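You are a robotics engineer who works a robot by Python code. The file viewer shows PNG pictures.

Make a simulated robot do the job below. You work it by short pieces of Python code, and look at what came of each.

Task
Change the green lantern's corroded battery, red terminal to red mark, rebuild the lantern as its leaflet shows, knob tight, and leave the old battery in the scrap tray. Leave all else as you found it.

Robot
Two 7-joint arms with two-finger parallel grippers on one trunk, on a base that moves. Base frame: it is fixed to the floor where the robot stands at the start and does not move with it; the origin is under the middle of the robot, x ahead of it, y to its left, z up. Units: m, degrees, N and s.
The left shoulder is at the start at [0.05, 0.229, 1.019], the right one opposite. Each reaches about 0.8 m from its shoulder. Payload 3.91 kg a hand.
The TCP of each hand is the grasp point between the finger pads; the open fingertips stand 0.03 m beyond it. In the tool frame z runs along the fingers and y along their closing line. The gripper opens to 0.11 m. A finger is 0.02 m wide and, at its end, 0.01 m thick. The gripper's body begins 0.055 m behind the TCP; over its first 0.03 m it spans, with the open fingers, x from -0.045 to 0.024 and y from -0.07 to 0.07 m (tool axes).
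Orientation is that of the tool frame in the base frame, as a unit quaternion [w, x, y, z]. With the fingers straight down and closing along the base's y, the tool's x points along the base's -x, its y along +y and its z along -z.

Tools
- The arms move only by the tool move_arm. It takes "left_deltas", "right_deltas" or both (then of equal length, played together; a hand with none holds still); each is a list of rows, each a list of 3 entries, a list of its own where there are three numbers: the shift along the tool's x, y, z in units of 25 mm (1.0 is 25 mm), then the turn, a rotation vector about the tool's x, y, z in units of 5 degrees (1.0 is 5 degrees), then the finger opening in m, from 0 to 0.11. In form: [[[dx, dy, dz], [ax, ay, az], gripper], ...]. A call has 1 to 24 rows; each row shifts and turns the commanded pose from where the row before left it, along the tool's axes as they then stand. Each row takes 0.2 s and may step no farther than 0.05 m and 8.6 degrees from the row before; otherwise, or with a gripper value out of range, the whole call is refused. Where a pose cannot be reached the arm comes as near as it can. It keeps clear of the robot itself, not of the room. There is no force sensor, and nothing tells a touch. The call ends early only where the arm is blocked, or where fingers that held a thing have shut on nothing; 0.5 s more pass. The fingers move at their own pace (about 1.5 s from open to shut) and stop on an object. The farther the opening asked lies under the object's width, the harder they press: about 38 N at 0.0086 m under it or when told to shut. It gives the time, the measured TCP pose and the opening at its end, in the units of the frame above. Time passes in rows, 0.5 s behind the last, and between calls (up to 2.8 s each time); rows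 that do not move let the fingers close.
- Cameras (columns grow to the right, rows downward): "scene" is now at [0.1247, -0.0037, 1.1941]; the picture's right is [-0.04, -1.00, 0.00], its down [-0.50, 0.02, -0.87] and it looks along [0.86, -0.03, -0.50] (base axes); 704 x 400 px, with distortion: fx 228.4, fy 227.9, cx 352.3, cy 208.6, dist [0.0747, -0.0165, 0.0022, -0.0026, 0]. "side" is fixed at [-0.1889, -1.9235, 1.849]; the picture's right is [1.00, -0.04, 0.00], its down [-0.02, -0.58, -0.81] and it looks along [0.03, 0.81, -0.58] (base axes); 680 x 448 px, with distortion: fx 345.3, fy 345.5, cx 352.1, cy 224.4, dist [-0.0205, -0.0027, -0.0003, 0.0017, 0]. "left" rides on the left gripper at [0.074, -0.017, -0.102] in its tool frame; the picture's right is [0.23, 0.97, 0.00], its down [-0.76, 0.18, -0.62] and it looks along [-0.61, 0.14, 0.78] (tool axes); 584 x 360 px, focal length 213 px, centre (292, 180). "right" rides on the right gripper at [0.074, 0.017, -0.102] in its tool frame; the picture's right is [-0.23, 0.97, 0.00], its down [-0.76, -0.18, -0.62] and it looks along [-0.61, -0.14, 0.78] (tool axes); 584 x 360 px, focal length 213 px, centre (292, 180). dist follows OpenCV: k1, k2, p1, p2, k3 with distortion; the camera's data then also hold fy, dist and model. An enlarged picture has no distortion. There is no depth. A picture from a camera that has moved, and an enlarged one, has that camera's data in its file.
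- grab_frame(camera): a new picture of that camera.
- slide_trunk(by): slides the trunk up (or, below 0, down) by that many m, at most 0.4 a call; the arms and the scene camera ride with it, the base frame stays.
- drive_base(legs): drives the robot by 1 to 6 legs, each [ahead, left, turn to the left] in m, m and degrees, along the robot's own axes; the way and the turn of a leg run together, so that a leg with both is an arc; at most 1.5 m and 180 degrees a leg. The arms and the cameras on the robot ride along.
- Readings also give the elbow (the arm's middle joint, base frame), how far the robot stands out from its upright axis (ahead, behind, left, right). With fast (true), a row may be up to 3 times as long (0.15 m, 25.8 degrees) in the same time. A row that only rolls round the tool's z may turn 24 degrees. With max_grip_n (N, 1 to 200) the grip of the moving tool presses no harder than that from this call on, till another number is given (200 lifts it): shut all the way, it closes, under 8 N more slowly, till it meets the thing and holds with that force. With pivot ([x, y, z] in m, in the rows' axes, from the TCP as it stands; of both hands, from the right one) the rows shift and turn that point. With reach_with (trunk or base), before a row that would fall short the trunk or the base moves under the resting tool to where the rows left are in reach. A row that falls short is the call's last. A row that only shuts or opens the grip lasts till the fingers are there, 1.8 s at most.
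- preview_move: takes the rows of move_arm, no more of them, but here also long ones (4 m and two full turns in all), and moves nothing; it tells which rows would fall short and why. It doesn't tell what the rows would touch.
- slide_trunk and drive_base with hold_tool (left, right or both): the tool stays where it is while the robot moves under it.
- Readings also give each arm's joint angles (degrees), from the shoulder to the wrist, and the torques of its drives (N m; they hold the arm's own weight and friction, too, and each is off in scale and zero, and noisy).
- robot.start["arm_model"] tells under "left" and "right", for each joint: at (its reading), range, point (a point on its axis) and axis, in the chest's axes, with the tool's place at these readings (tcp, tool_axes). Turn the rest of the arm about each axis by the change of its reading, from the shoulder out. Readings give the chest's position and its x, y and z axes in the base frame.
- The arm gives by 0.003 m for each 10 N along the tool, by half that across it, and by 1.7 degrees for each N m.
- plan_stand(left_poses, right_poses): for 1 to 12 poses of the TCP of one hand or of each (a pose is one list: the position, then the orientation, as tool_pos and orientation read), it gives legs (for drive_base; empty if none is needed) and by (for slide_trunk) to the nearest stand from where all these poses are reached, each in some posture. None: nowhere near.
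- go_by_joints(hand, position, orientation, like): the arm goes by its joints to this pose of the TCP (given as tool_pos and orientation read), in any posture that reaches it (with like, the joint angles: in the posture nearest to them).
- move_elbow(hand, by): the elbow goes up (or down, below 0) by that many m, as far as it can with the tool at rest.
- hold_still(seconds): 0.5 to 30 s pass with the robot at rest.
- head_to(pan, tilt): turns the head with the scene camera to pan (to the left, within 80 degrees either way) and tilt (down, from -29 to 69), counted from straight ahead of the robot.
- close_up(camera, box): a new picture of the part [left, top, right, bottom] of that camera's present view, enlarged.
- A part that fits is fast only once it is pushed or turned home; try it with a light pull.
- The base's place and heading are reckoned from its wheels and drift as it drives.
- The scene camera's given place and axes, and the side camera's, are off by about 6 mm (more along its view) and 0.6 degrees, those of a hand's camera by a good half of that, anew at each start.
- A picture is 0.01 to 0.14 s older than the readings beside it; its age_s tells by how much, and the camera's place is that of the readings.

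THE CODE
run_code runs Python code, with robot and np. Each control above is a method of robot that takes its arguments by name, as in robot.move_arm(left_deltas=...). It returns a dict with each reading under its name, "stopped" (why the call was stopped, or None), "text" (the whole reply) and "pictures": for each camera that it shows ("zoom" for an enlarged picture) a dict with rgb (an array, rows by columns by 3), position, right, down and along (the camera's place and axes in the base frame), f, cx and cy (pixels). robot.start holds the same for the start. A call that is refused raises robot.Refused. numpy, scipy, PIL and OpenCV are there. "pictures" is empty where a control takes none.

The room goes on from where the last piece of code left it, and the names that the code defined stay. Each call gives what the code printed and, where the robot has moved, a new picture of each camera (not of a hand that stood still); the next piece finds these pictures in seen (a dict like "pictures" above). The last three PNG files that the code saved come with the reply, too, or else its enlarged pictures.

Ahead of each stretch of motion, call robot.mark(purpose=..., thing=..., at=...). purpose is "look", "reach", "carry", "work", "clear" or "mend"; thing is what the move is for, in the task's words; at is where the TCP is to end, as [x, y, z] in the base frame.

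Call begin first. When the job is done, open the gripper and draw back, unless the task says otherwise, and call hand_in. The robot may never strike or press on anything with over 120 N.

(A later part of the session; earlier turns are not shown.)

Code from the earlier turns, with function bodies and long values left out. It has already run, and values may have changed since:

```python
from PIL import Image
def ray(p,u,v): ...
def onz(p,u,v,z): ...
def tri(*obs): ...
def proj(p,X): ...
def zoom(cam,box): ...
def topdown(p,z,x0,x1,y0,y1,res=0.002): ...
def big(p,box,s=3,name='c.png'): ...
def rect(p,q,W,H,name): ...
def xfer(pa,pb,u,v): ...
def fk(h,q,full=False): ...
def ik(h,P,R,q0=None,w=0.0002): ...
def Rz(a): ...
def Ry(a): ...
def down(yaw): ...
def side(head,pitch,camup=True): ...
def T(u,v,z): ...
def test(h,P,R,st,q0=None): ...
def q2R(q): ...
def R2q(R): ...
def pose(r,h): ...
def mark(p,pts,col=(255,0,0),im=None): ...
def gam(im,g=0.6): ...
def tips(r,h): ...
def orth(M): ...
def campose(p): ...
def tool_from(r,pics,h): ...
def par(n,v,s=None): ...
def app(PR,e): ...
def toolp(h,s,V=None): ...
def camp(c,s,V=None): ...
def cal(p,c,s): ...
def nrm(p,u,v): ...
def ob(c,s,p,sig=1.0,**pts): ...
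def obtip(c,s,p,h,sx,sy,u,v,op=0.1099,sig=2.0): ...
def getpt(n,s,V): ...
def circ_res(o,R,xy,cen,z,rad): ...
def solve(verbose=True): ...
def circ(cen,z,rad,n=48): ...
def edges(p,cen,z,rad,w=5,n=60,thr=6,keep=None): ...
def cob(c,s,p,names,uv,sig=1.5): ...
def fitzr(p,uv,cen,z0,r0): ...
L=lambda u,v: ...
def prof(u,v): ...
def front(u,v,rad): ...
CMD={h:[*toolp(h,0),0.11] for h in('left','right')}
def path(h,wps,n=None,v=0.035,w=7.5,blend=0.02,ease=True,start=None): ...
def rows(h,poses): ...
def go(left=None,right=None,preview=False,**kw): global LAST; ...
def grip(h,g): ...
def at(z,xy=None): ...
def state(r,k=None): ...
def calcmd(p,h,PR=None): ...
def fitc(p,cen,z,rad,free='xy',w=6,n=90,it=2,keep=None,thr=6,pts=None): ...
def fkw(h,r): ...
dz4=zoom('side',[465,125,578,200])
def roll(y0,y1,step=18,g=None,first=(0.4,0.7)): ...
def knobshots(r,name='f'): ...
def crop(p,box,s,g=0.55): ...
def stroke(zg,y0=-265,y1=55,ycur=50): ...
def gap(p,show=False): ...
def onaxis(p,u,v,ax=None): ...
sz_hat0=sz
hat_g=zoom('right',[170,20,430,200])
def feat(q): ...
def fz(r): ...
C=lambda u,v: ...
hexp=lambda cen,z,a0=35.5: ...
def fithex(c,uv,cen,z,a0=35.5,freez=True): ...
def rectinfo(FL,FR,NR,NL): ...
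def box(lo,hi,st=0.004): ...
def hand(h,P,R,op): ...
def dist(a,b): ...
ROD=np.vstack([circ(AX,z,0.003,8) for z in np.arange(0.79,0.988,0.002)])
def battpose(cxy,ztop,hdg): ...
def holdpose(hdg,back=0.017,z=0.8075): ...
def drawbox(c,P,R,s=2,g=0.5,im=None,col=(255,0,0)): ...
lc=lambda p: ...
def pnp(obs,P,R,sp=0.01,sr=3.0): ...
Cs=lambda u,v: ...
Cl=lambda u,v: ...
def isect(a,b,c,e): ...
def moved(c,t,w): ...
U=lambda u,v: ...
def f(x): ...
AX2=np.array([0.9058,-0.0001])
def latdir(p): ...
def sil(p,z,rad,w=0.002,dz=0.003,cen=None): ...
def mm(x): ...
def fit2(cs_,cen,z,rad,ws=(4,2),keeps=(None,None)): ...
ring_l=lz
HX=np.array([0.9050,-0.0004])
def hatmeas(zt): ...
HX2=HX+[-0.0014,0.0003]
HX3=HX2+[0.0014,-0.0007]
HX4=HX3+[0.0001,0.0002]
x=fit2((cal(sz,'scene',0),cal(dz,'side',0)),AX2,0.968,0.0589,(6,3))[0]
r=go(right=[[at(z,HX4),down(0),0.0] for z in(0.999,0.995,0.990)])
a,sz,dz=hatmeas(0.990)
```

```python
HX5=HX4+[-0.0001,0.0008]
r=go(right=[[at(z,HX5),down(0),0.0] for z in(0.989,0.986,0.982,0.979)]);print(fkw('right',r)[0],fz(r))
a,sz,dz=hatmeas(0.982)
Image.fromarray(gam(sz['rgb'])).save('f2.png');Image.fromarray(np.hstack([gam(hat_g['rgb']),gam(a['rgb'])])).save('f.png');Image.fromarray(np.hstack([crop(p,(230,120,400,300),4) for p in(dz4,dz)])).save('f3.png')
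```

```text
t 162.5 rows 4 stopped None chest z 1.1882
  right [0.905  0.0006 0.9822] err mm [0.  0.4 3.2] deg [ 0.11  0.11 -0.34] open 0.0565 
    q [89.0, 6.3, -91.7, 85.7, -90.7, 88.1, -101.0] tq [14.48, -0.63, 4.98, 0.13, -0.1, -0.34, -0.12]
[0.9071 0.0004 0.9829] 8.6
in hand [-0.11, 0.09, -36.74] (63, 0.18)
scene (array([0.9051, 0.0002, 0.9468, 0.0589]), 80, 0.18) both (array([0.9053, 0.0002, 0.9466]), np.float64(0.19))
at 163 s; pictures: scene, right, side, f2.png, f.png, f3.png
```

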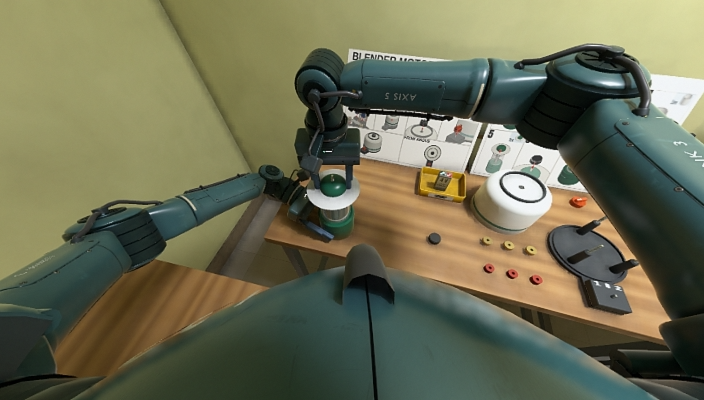

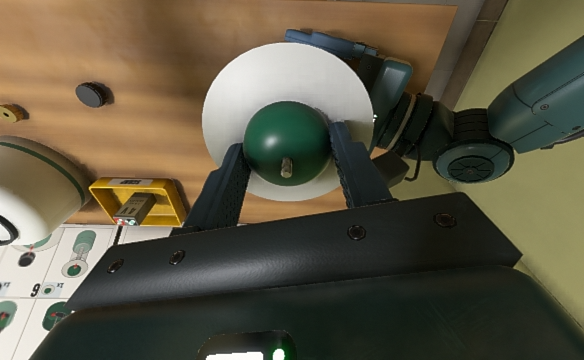

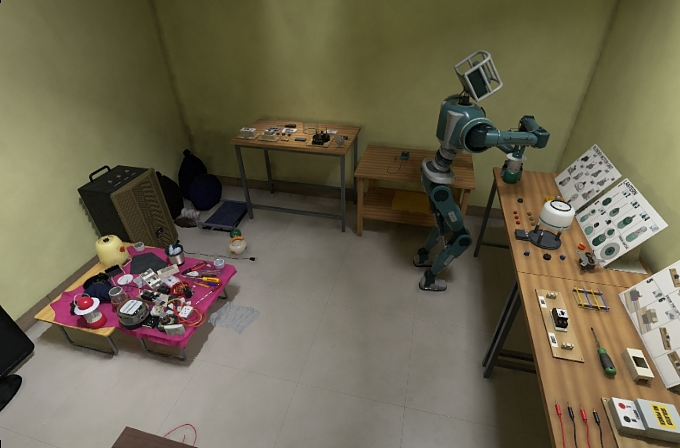

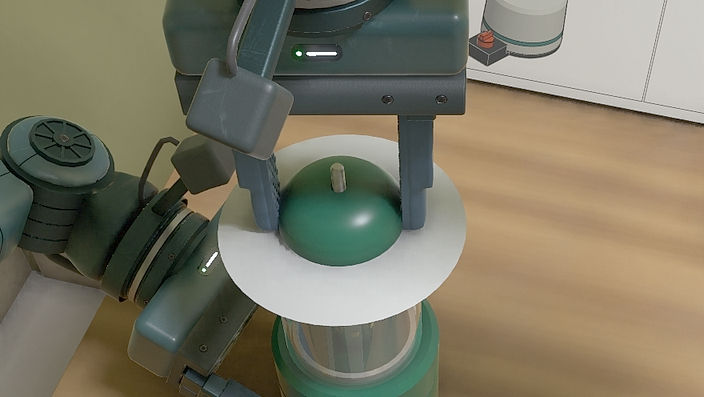

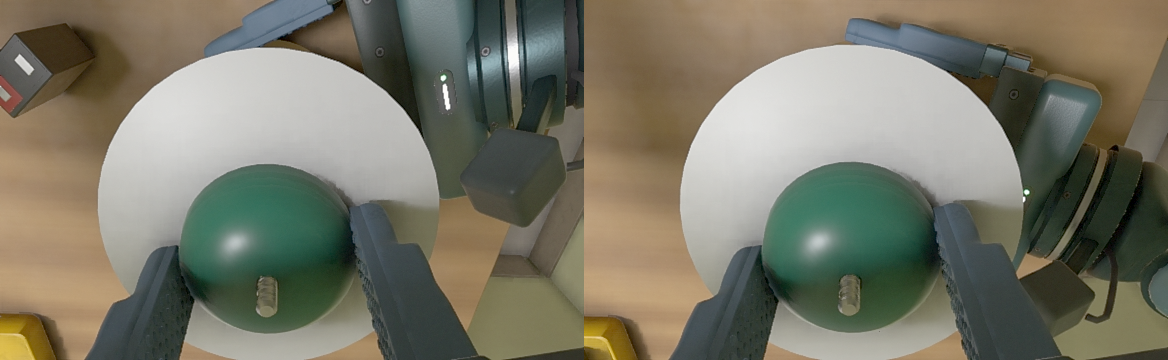

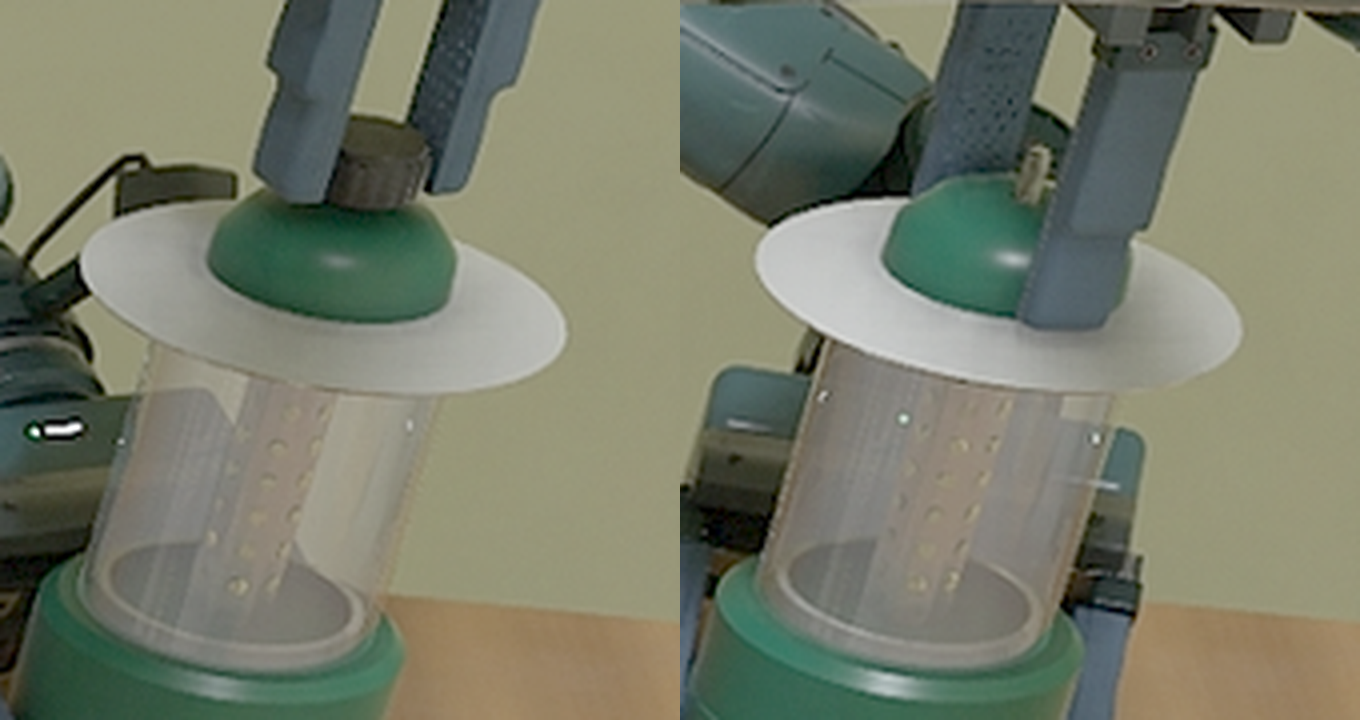

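```python
fkn=fitc(cal(zoom('scene',[390,205,507,271]),'scene',0),[0.859,-0.2587],0.797,0.0142,'xy',w=3);print(fkn)
PK1=np.array([0.859,-0.259])
robot.mark(purpose='clear',thing='lantern hat',at=at(1.04,AX2).tolist())
r=go(right=[[at(0.9815,HX5),down(0),0.0],[at(0.9815,HX5),down(0),0.078]])
robot.mark(purpose='reach',thing='knob',at=at(0.813,PK1).tolist())
ps=path('right',[(at(1.05,HX5),None,0.078,0.022),(at(1.045,HX5+[-0.015,-0.11]),down(8),0.06),(at(0.88,PK1),down(20),0.05,0.04),(at(0.8135,PK1),None,0.05,0.019)],blend=0.016)
HAT=np.vstack([circ(AX2,0.947,0.059),circ(AX2,0.96,0.0295),circ(AX2,0.971,0.021)])
dd=[(dist(hand('right',*p),ROD),dist(hand('right',*p),HAT)) for p in ps];print(dd);assert np.min(dd)>0.007
r=go(right=ps);print(fkw('right',r)[0],fz(r))
a=zoom('right',[237,115,334,180]);c=calcmd(a,'right')
rod_s3=zoom('scene',[280,155,397,221]);print(fitc(cal(rod_s3,'scene',0),AX2,0.9465,0.0589,'xyz'))
Image.fromarray(crop({'rgb':mark(c,circ(PK1,0.797,0.0142))},(0,0,584,360),2,0.5)).save('f.png');Image.fromarray(np.hstack([crop(p,(150,60,500,340),2,0.7) for p in(sz_hat0,rod_s3)])).save('f2.png')
```

```text
(array([ 0.8596, -0.2591,  0.797 ,  0.0142]), 82, 0.88)
t 163.4 rows 2 stopped None chest z 1.1881
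  right [0.9049 0.0008 0.9821] err mm [-0.1  0.6  0.6] deg [ 0.11  0.11 -0.34] open 0.0782 
    q [89.0, 6.3, -91.6, 85.7, -90.7, 88.1, -101.0] tq [17.83, 0.0, 6.06, 0.47, -0.04, 0.01, -0.01]
[(0.035, 0.0102), (0.035, 0.0229), (0.041, 0.0394), (0.0387, 0.0472), (0.0319, 0.0469), (0.0436, 0.0474), (0.0697, 0.0615), (0.0926, 0.0542), (0.1036, 0.0667), (0.1172, 0.0883), (0.1406, 0.0931), (0.167, 0.1119), (0.1852, 0.1296), (0.1876, 0.1321), (0.1877, 0.1321), (0.1877, 0.1326), (0.1877, 0.1334)]
t 167.2 rows 17 stopped None chest z 1.188
  right [ 0.8592 -0.2577  0.8141] err mm [0.2 1.3 0.6] deg [-0.02  0.11 -0.44] open 0.0511 
    q [71.5, 49.6, -102.6, 108.5, -110.9, 69.3, -136.2] tq [13.57, 0.74, 5.57, 1.73, -0.14, -0.04, 0.01]
[ 0.8601 -0.2575  0.8133] 0.3
(array([0.9052, 0.0002, 0.9461, 0.0589]), 90, 0.19)
at 167 s; pictures: scene, right, side, f.png, f2.png
```

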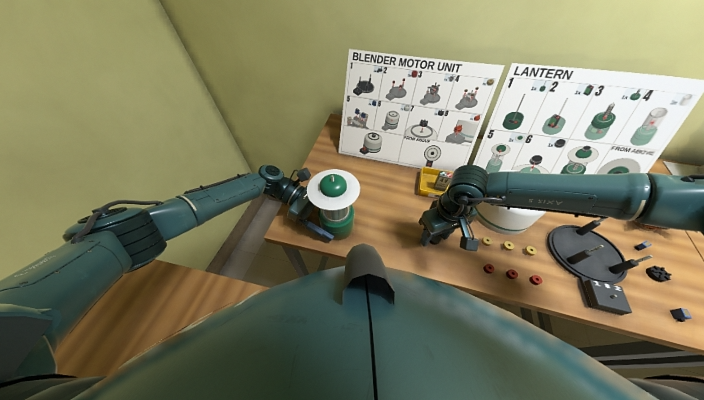

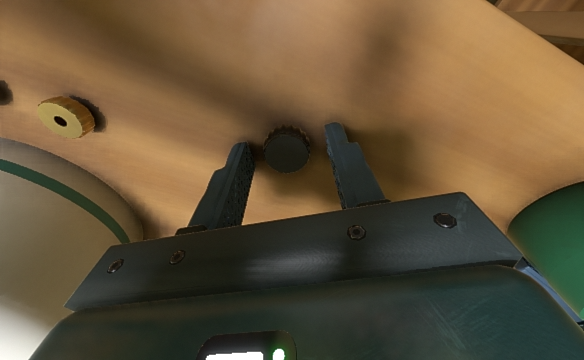

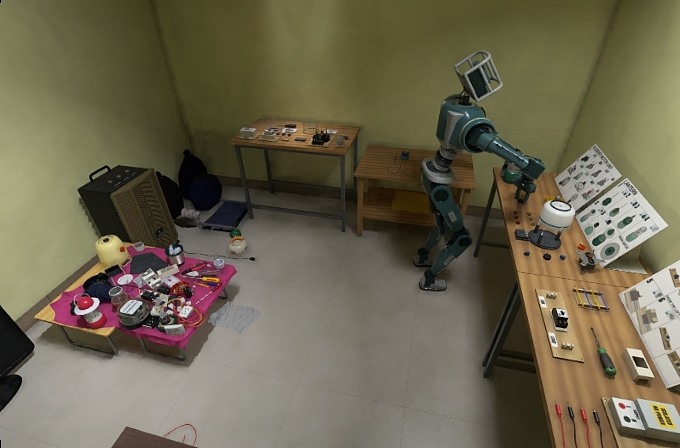

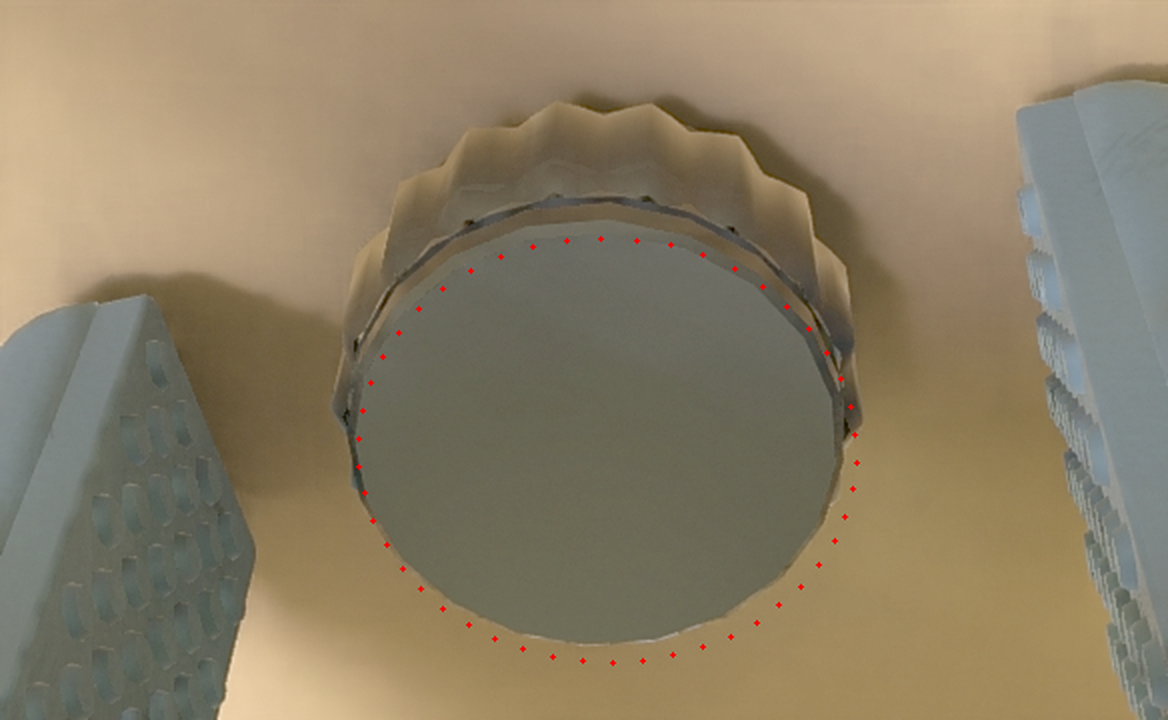

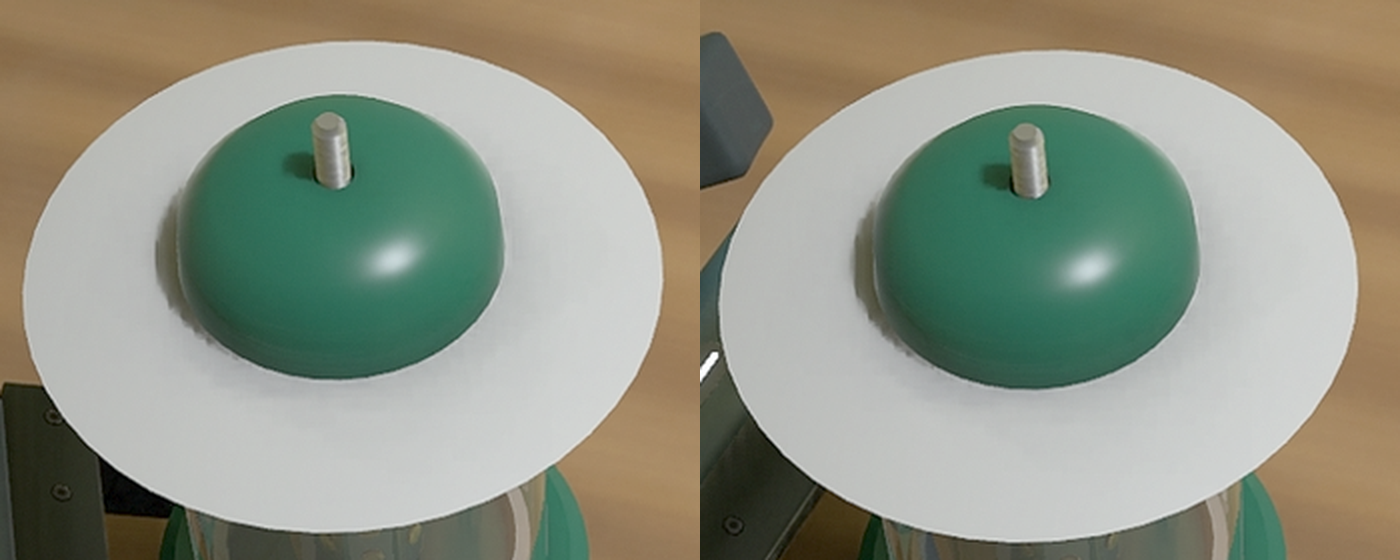

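```python
fk_=fitc(c,PK1,0.7968,0.0141,'xy',pts=np.array([(351,440),(843,420),(595,645),(600,221),(420,585),(775,580)])/2,it=1);print(fk_);PK2=PK1+(fk_[0][:2]-PK1)*0.8
r=go(right=[[at(0.813,PK2),down(20),0.042],[at(0.813,PK2),down(20),0.0]],max_grip_n=200);print(fkw('right',r)[0],fz(r))
assert 0.026<r['right_opening']<0.031
robot.mark(purpose='carry',thing='knob',at=at(1.010,AX2).tolist())
KX=np.array([0.9046,0.0000])
ps=path('right',[(at(0.88,PK2),None,None,0.028),(at(1.05,KX+[-0.015,-0.12]),down(45),None,0.04),(at(1.052,KX),down(55),None,0.028),(at(1.0225,KX),None,None,0.011)],blend=0.014)
dd=[(dist(hand('right',p[0],p[1],0.03),ROD),dist(hand('right',p[0],p[1],0.03),HAT)) for p in ps];print(dd);assert np.min(dd)>0.007
r=go(right=ps);print(fkw('right',r)[0],fz(r))
def kmeas():
    a=zoom('right',[190,30,410,190]);b=zoom('side',[465,125,578,200]);s=zoom('scene',[275,145,392,211]);c=calcmd(a,'right');P=CMD['right'][0]
    h=fitc(c,P[:2],0.9455,0.0589,'xyz',w=12,it=3);print('hat - cmd',mm(h[0][:2]-P[:2]),h[0][2].round(4),h[1:])
    v0=proj(c,P-[0,0,0.0165])[0];kk=fitc(c,P[:2],P[2]-0.0165,0.0142,'xy',w=6,it=3,keep=lambda u,v:v>v0[1]+0.3*abs(u-v0[0])+5);print('knob - cmd',mm(kk[0][:2]-P[:2]),kk[1:])
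    return a,b,s
a,b,s=kmeas()
cd=cal(b,'side',0);cs=cal(s,'scene',0)
print('side rod',[mm(sil(cd,z,0.003,0.0015,0.001)) for z in(0.980,0.983)],'knob',[mm(sil(cd,z,0.0152,0.002,0.002)) for z in(0.997,1.001)])
Image.fromarray(np.hstack([crop(b,(270,105,370,205),7),crop(s,(230,40,463,273),3.005)[:700]])).save('f.png');Image.fromarray(crop(a,(100,0,480,360),2)).save('f2.png')
```

```text
(array([ 0.8581, -0.2597,  0.7968,  0.0141]), 6, 0.49)
t 168.1 rows 2 stopped None chest z 1.188
  right [ 0.8595 -0.2589  0.8139] err mm [1.2 0.7 0.9] deg [ 0.    0.   -0.08] open 0.0275 
    q [71.5, 49.8, -102.7, 108.8, -111.1, 69.2, -136.5] tq [14.21, 0.32, 5.53, 1.51, -0.03, 0.06, -0.01]
[ 0.8591 -0.2579  0.8133] -1.8
[(0.1884, 0.1329), (0.1883, 0.1328), (0.1816, 0.126), (0.16, 0.1073), (0.1383, 0.0985), (0.1245, 0.0974), (0.1221, 0.0792), (0.1062, 0.0774), (0.0855, 0.0765), (0.0628, 0.0606), (0.045, 0.0512), (0.0364, 0.0506), (0.0339, 0.0472), (0.024, 0.0368), (0.0148, 0.0259), (0.012, 0.0215)]
t 171.7 rows 16 stopped None chest z 1.1894
  right [0.906  0.0009 1.0243] err mm [1.4 0.9 1.8] deg [ 0.1   0.05 -0.23] open 0.0275 
    q [92.9, 6.4, -89.0, 85.9, -87.1, 91.5, -155.9] tq [17.33, 0.19, 6.09, 0.38, -0.16, -0.07, 0.05]
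[0.9061 0.0001 1.024 ] 1.1
hat - cmd [0.73, 0.13] 0.9447 (73, 0.21)
knob - cmd [0.32, 0.49] (31, 0.15)
side rod [[0.52, 3.22], [0.62, 3.12]] knob [[1.22, 14.48], [1.35, 14.6]]
at 172 s; pictures: scene, right, side, f.png, f2.png
```

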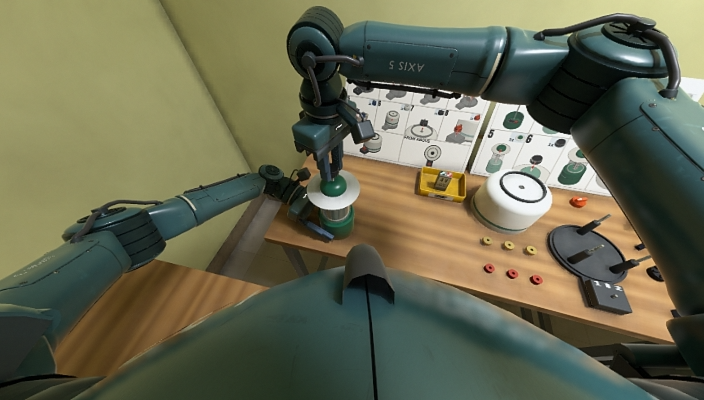

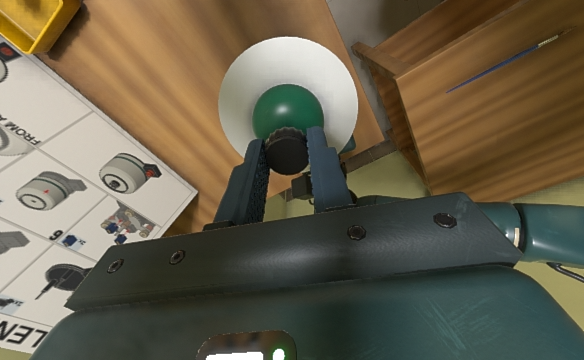

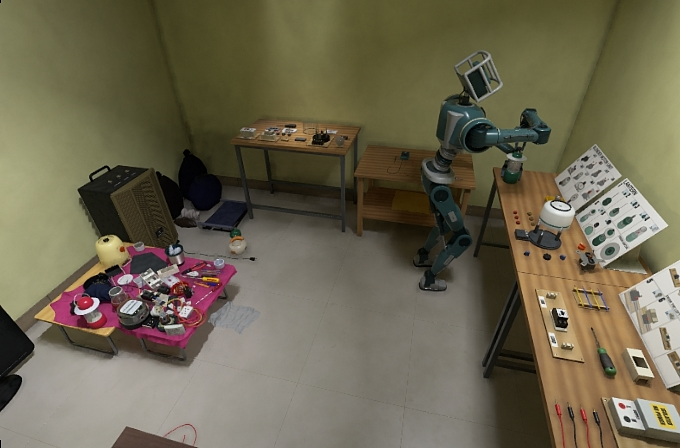

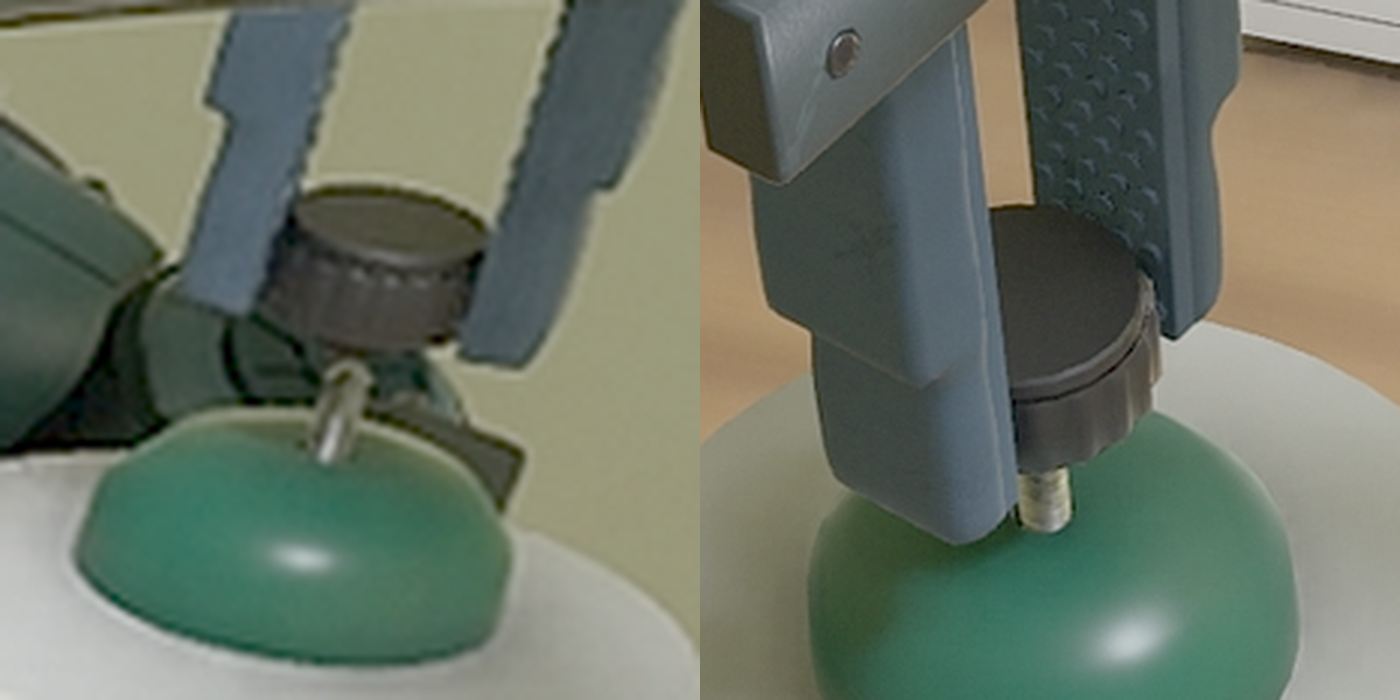

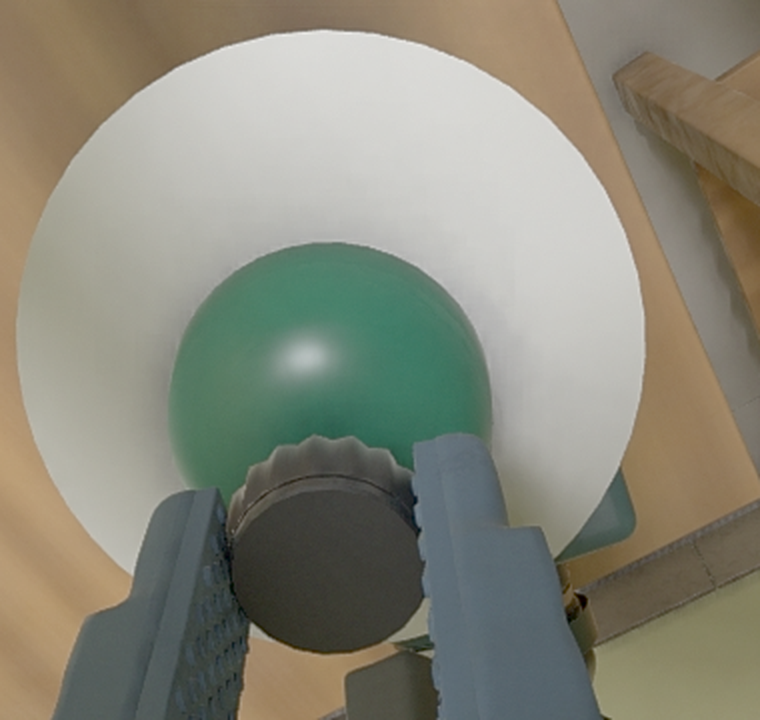

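```python
KX=KX+[0.00055,-0.0004]
r=go(right=[[at(z,KX),down(55),0.0] for z in(1.021,1.018,1.0145)]);print(fkw('right',r)[0],fz(r))
a,b,s=kmeas()
assert fz(r)<4.5
r=go(right=[[at(z,KX),down(55),0.0] for z in(1.011,1.008,1.006)]);print(fkw('right',r)[0],fz(r))
a,b,s=kmeas();s1=knobshots(r);print(gap(s1[0]))
Image.fromarray(np.hstack([crop(b,(270,105,370,205),7),crop(s,(230,40,463,273),3.005)[:700]])).save('f.png')
```

```text
t 172.5 rows 3 stopped None chest z 1.1893
  right [ 0.906  -0.0007  1.0153] err mm [ 0.9 -0.3  0.8] deg [ 0.1   0.05 -0.23] open 0.0275 
    q [92.2, 6.6, -89.6, 86.0, -87.8, 90.7, -156.0] tq [17.26, 0.26, 6.23, 0.14, -0.1, 0.0, 0.05]
[ 0.9072 -0.0009  1.016 ] 1.3
hat - cmd [-0.1, 1.23] 0.9454 (75, 0.18)
knob - cmd [0.34, 0.48] (31, 0.19)
t 173.3 rows 3 stopped None chest z 1.1895
  right [0.9053 0.0001 1.0102] err mm [0.1 0.5 4.2] deg [-0.05  0.1  -0.23] open 0.0275 
    q [91.6, 6.3, -90.0, 85.7, -88.2, 90.4, -156.2] tq [14.34, -0.17, 4.33, -0.45, -0.57, -0.73, -0.05]
[0.9069 0.0002 1.0098] 8.9
hat - cmd [0.14, 0.66] 0.9422 (76, 0.19)
knob - cmd [0.34, 0.48] (31, 0.18)
fk [0.9069 0.0002 1.0098] hat in cmd frame (array([0.9054, 0.0003, 0.9421, 0.0589]), 65, 0.16)
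(array([ 0.9058, -0.0002,  0.9433,  0.0589]), (array([ 0.9058, -0.0002,  0.9905,  0.0142]), 16, 0.37), np.float64(47.23))
at 173 s; pictures: scene, right, side, f.png
```

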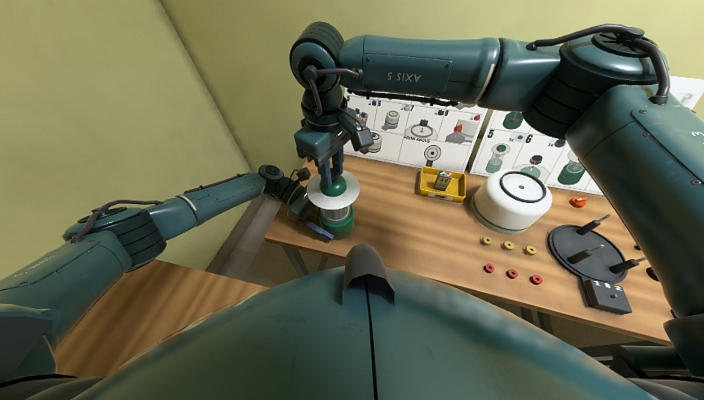

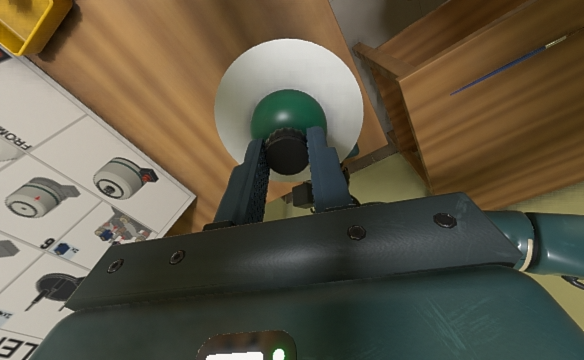

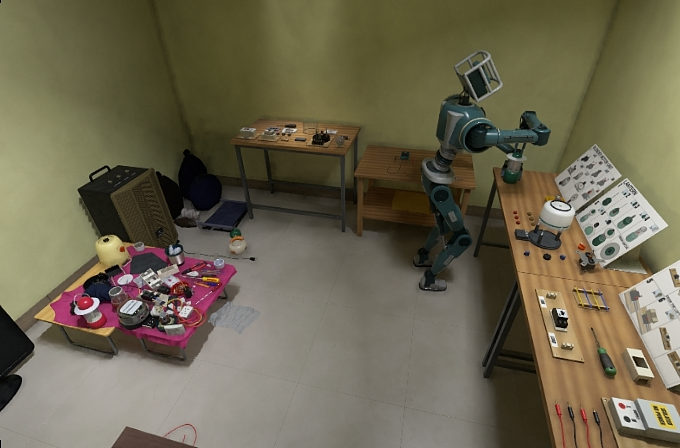

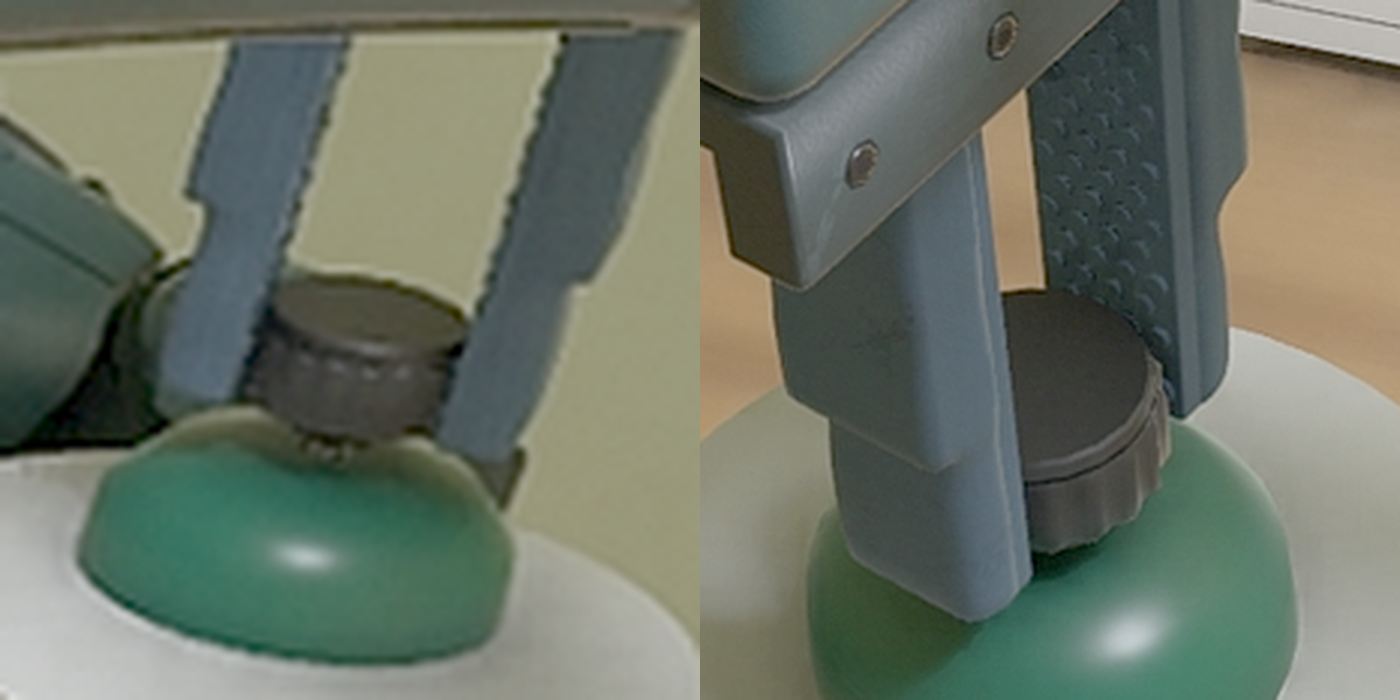

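```python
robot.mark(purpose='work',thing='knob',at=at(1.006,AX2).tolist())
prev=s1
r=go(right=roll(55,-265,18));print(fz(r),r['left_joint torques'])
s1=knobshots(r);print(gap(s1[0]))
Image.fromarray(np.vstack([np.hstack([crop(p,(270,125,370,205),6) for p in(prev[1],s1[1])]),np.hstack([crop(p,(165,200,365,360),3) for p in(prev[0],s1[0])])])).save('f.png')
```

```text
t 177.7 rows 20 stopped None chest z 1.1896
  right [0.907  0.0009 1.0099] err mm [1.9 1.3 3.9] deg [-0.24 -0.09  0.19] open 0.0275 
    q [96.7, 5.8, -96.4, 85.7, -82.9, 85.1, 163.3] tq [14.29, -0.83, 4.86, -0.28, -0.17, -0.66, 0.07]
8.9 [14.45, -0.04, 3.06, 2.82, 1.53, -0.34, 0.04]
fk [0.9066 0.0009 1.0085] hat in cmd frame (array([0.9049, 0.0004, 0.9431, 0.0589]), 64, 0.17)
(array([ 0.9059, -0.0002,  0.9442,  0.0589]), (array([ 0.9059, -0.0002,  0.9903,  0.0142]), 16, 0.54), np.float64(46.11))
at 178 s; pictures: scene, right, side, f.png
```

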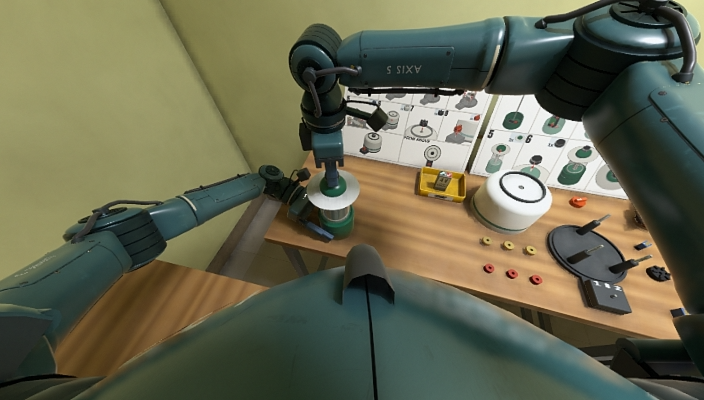

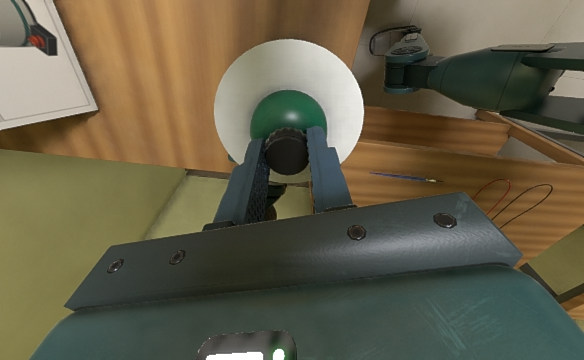

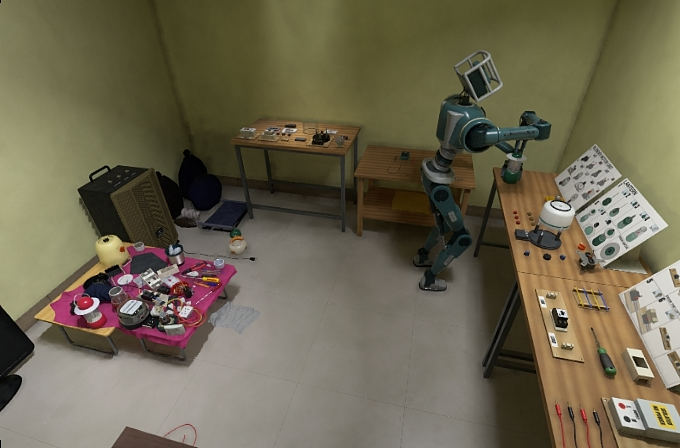

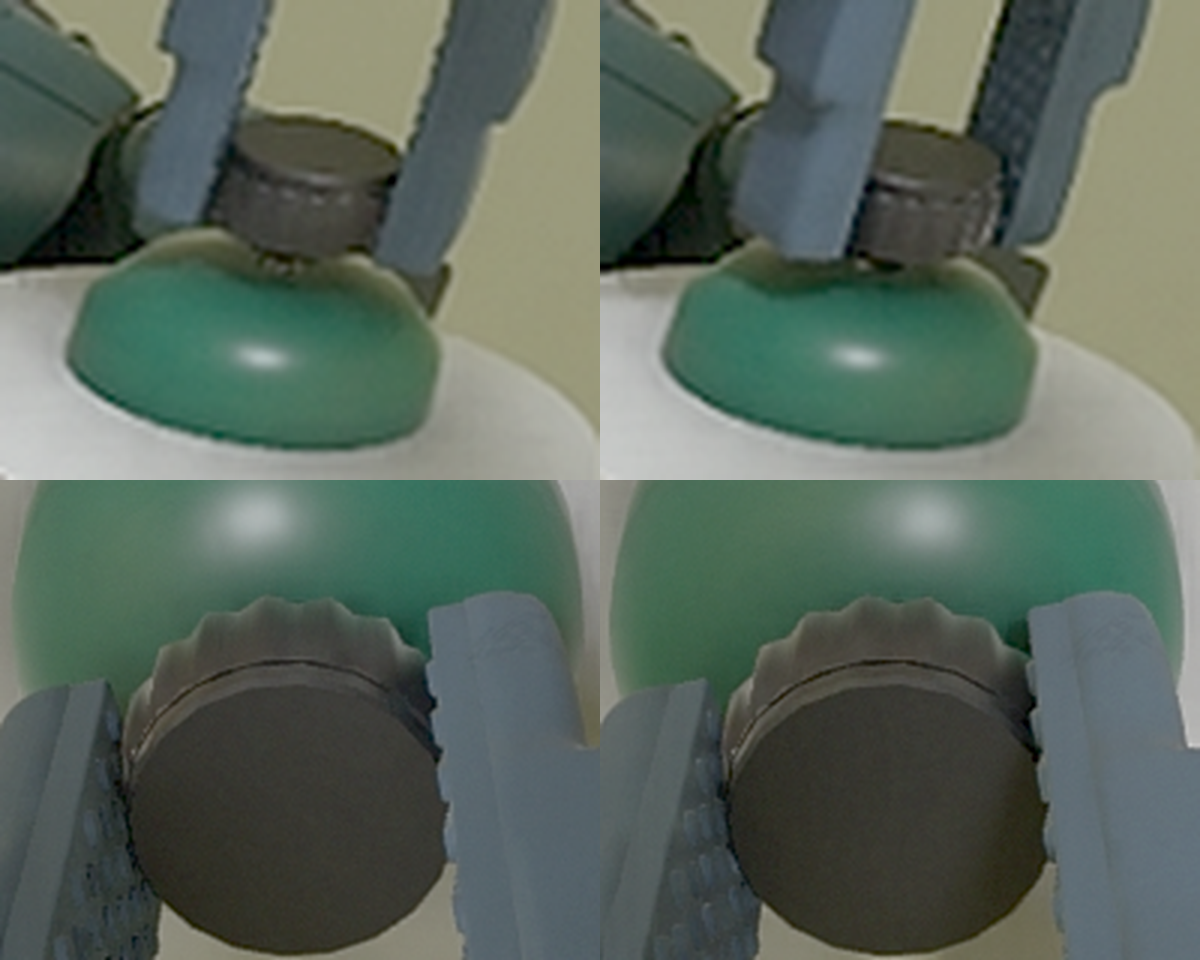

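```python
def rewind(zg,ycur=-265,y0=55,**kw):
    P,R,_=CMD['right']
    ps=[[at(zg,KX),R,0.0],[at(zg,KX),R,0.044]]
    ps+=[[at(zg,KX),R,0.044] for _,R,_ in roll(ycur,y0,23.5,first=(0.6,))]
    ps+=[[at(zg,KX),down(y0),0.044],[at(zg,KX),down(y0),0.0]]
    r=go(right=ps,**kw);s=knobshots(r);print('gap',gap(s[0])[2]);return r,s
KX=np.array([0.9048,-0.0004])
for zg in(1.0075,1.0068):
    r,s0=rewind(zg,max_grip_n=20)
    r=go(right=roll(55,-265,21,first=(0.5,)));s1=knobshots(r);g_=gap(s1[0])[2];print('gap',g_,'tq7',r['right_joint torques'][6],fz(r))
    if abs(r['right_joint torques'][6])>0.2: break
lz=zoom('left',[190,10,514,210])
Image.fromarray(np.vstack([np.hstack([crop(p,(270,125,370,205),6) for p in(s0[1],s1[1])]),np.hstack([crop(p,(165,200,365,360),3) for p in(s0[0],s1[0])])])).save('f.png')
Image.fromarray(np.hstack([gam(ring_l['rgb']),gam(lz['rgb'])])).save('f2.png')
```

```text
t 182.7 rows 19 stopped None chest z 1.1897
  right [0.9059 0.0006 1.0076] err mm [1.1 1.  0.1] deg [-0.15  0.05  0.18] open 0.0281 
    q [91.6, 6.3, -90.3, 86.0, -88.5, 90.1, -156.2] tq [17.49, -0.15, 6.45, 0.32, 0.01, -0.04, -0.05]
fk [0.9064 0.0004 1.008 ] hat in cmd frame (array([ 0.9046, -0.0001,  0.9453,  0.0589]), 64, 0.19)
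gap 46.39
t 187.1 rows 17 stopped None chest z 1.1881
  right [ 0.9052 -0.0004  1.007 ] err mm [ 0.4  0.  -0.5] deg [ 0.18 -0.32  0.11] open 0.0281 
    q [96.6, 6.4, -96.3, 86.6, -83.4, 84.6, 163.7] tq [20.2, 0.14, 7.32, 0.13, 0.06, 0.27, 0.04]
fk [ 0.9062 -0.0003  1.0081] hat in cmd frame (array([ 0.9046, -0.0004,  0.9462,  0.0589]), 64, 0.18)
gap 45.58 tq7 0.04 -6.6
t 192.7 rows 19 stopped None chest z 1.1882
  right [ 0.9056 -0.0004  1.0075] err mm [0.8 0.  0.7] deg [-0.    0.26  0.13] open 0.0286 
    q [91.3, 6.4, -89.9, 85.9, -88.5, 90.4, -156.3] tq [15.88, -0.5, 5.76, -0.13, -0.12, -0.07, -0.02]
fk [ 0.9064 -0.0001  1.0083] hat in cmd frame (array([0.9053, 0.0004, 0.9448, 0.0589]), 64, 0.19)
gap 45.34
t 196.5 rows 17 stopped None chest z 1.1862
  right [ 0.9054 -0.0007  1.0062] err mm [ 0.6 -0.3 -0.6] deg [ 0.01 -0.16 -0.22] open 0.0286 
    q [97.5, 6.2, -97.2, 86.3, -82.3, 84.1, 163.8] tq [17.76, -0.29, 6.05, -0.06, 0.08, 0.1, 0.0]
fk [ 0.9066 -0.0006  1.0092] hat in cmd frame (array([0.9046, 0.0004, 0.9457, 0.0589]), 64, 0.16)
gap 44.46 tq7 0.0 -0.2
at 196 s; pictures: scene, side, f.png, f2.png
```

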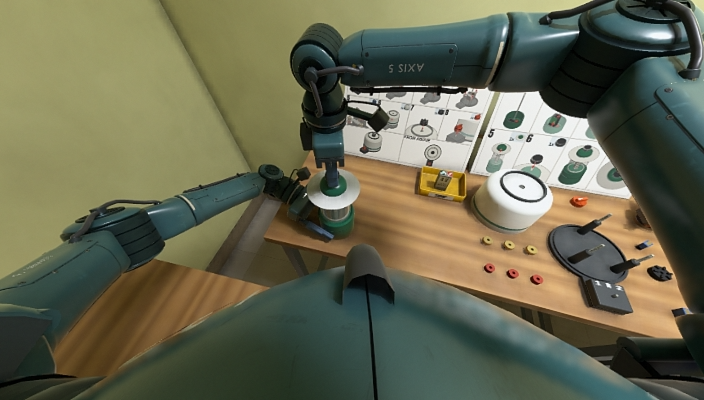

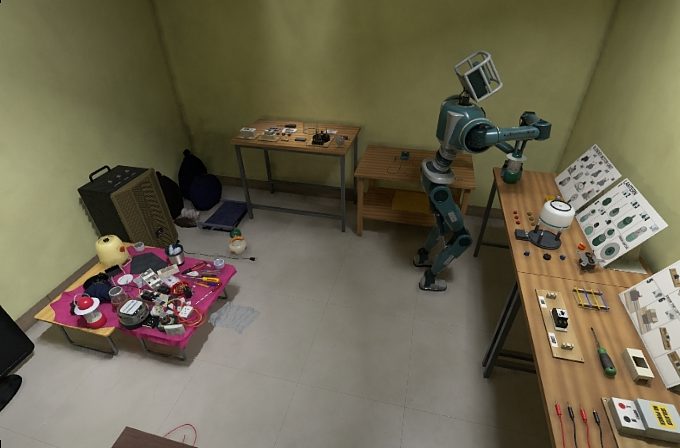

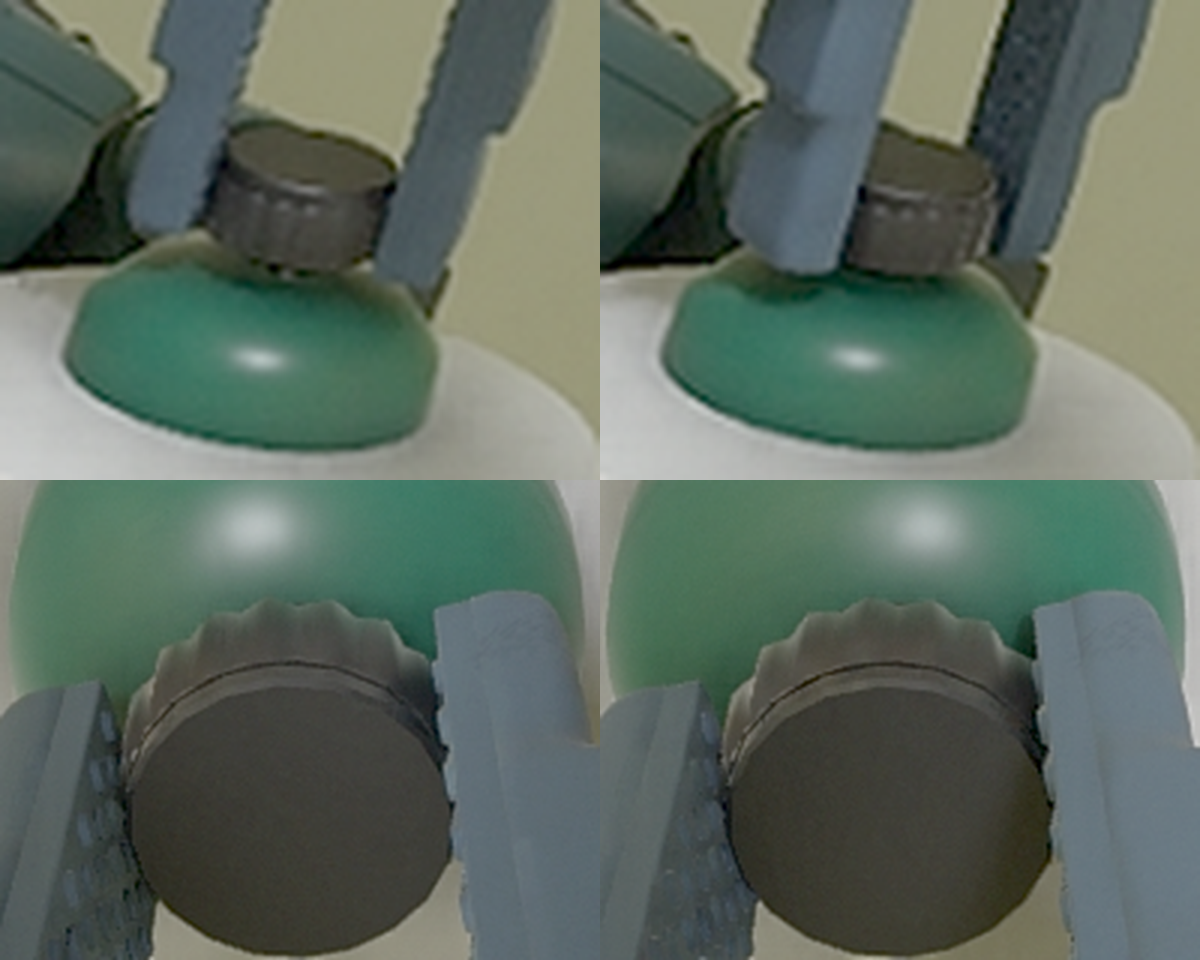

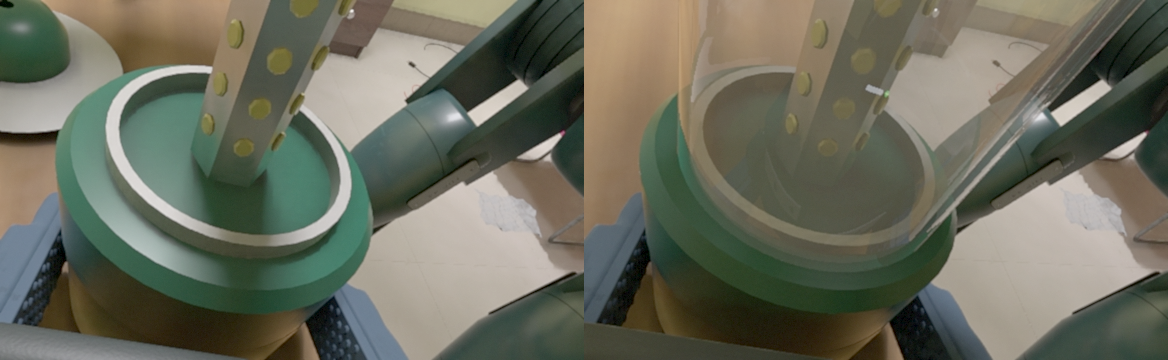

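```python
r,s0=rewind(1.0058)
y=55
for y1 in(-190,-265):
    r=go(right=roll(y,y1,20,first=(0.5,)));y=y1;s1=knobshots(r);g_=gap(s1[0])[2];print('yaw',y,'gap',g_,'tq7',r['right_joint torques'][6],fz(r))
    if abs(r['right_joint torques'][6])>0.18: break
Image.fromarray(np.vstack([np.hstack([crop(p,(270,125,370,205),6) for p in(dz4,s1[1])]),np.hstack([crop(p,(165,200,365,360),3) for p in(s0[0],s1[0])])])).save('f.png')
```

```text
t 201.5 rows 19 stopped None chest z 1.1862
  right [ 0.9046 -0.0003  1.0055] err mm [-0.2  0.1 -0.3] deg [0.2  0.11 0.18] open 0.029 
    q [91.4, 6.5, -90.0, 86.1, -88.4, 90.1, -156.4] tq [17.51, 0.13, 6.14, 0.15, -0.05, -0.04, -0.02]
fk [0.906  0.0002 1.0084] hat in cmd frame (array([ 0.9049, -0.0002,  0.9453,  0.0589]), 64, 0.17)
gap 44.6
t 204.8 rows 14 stopped None chest z 1.1904
  right [0.9054 0.0007 1.0055] err mm [ 0.6  1.1 -0.3] deg [-0.33  0.14 -0.21] open 0.029 
    q [94.1, 6.2, -93.9, 85.9, -85.7, 87.0, 89.0] tq [17.69, 0.02, 6.33, 0.07, 0.08, -0.04, 0.06]
fk [0.9068 0.0001 1.0049] hat in cmd frame (array([ 0.9047, -0.0002,  0.946 ,  0.0589]), 64, 0.19)
yaw -190 gap 44.04 tq7 0.06 0.1
t 206.1 rows 5 stopped None chest z 1.1882
  right [0.9052 0.0004 1.0053] err mm [ 0.4  0.8 -0.5] deg [ 0.    0.   -0.06] open 0.029 
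    q [96.8, 6.1, -97.0, 86.1, -82.7, 84.2, 163.5] tq [17.77, -0.12, 6.22, 0.14, 0.13, 0.1, 0.04]
fk [0.9062 0.0001 1.0057] hat in cmd frame (array([ 0.9048, -0.0002,  0.9463,  0.0589]), 65, 0.18)
yaw -265 gap 43.62 tq7 0.04 -0.2
at 206 s; pictures: scene, side, f.png
```

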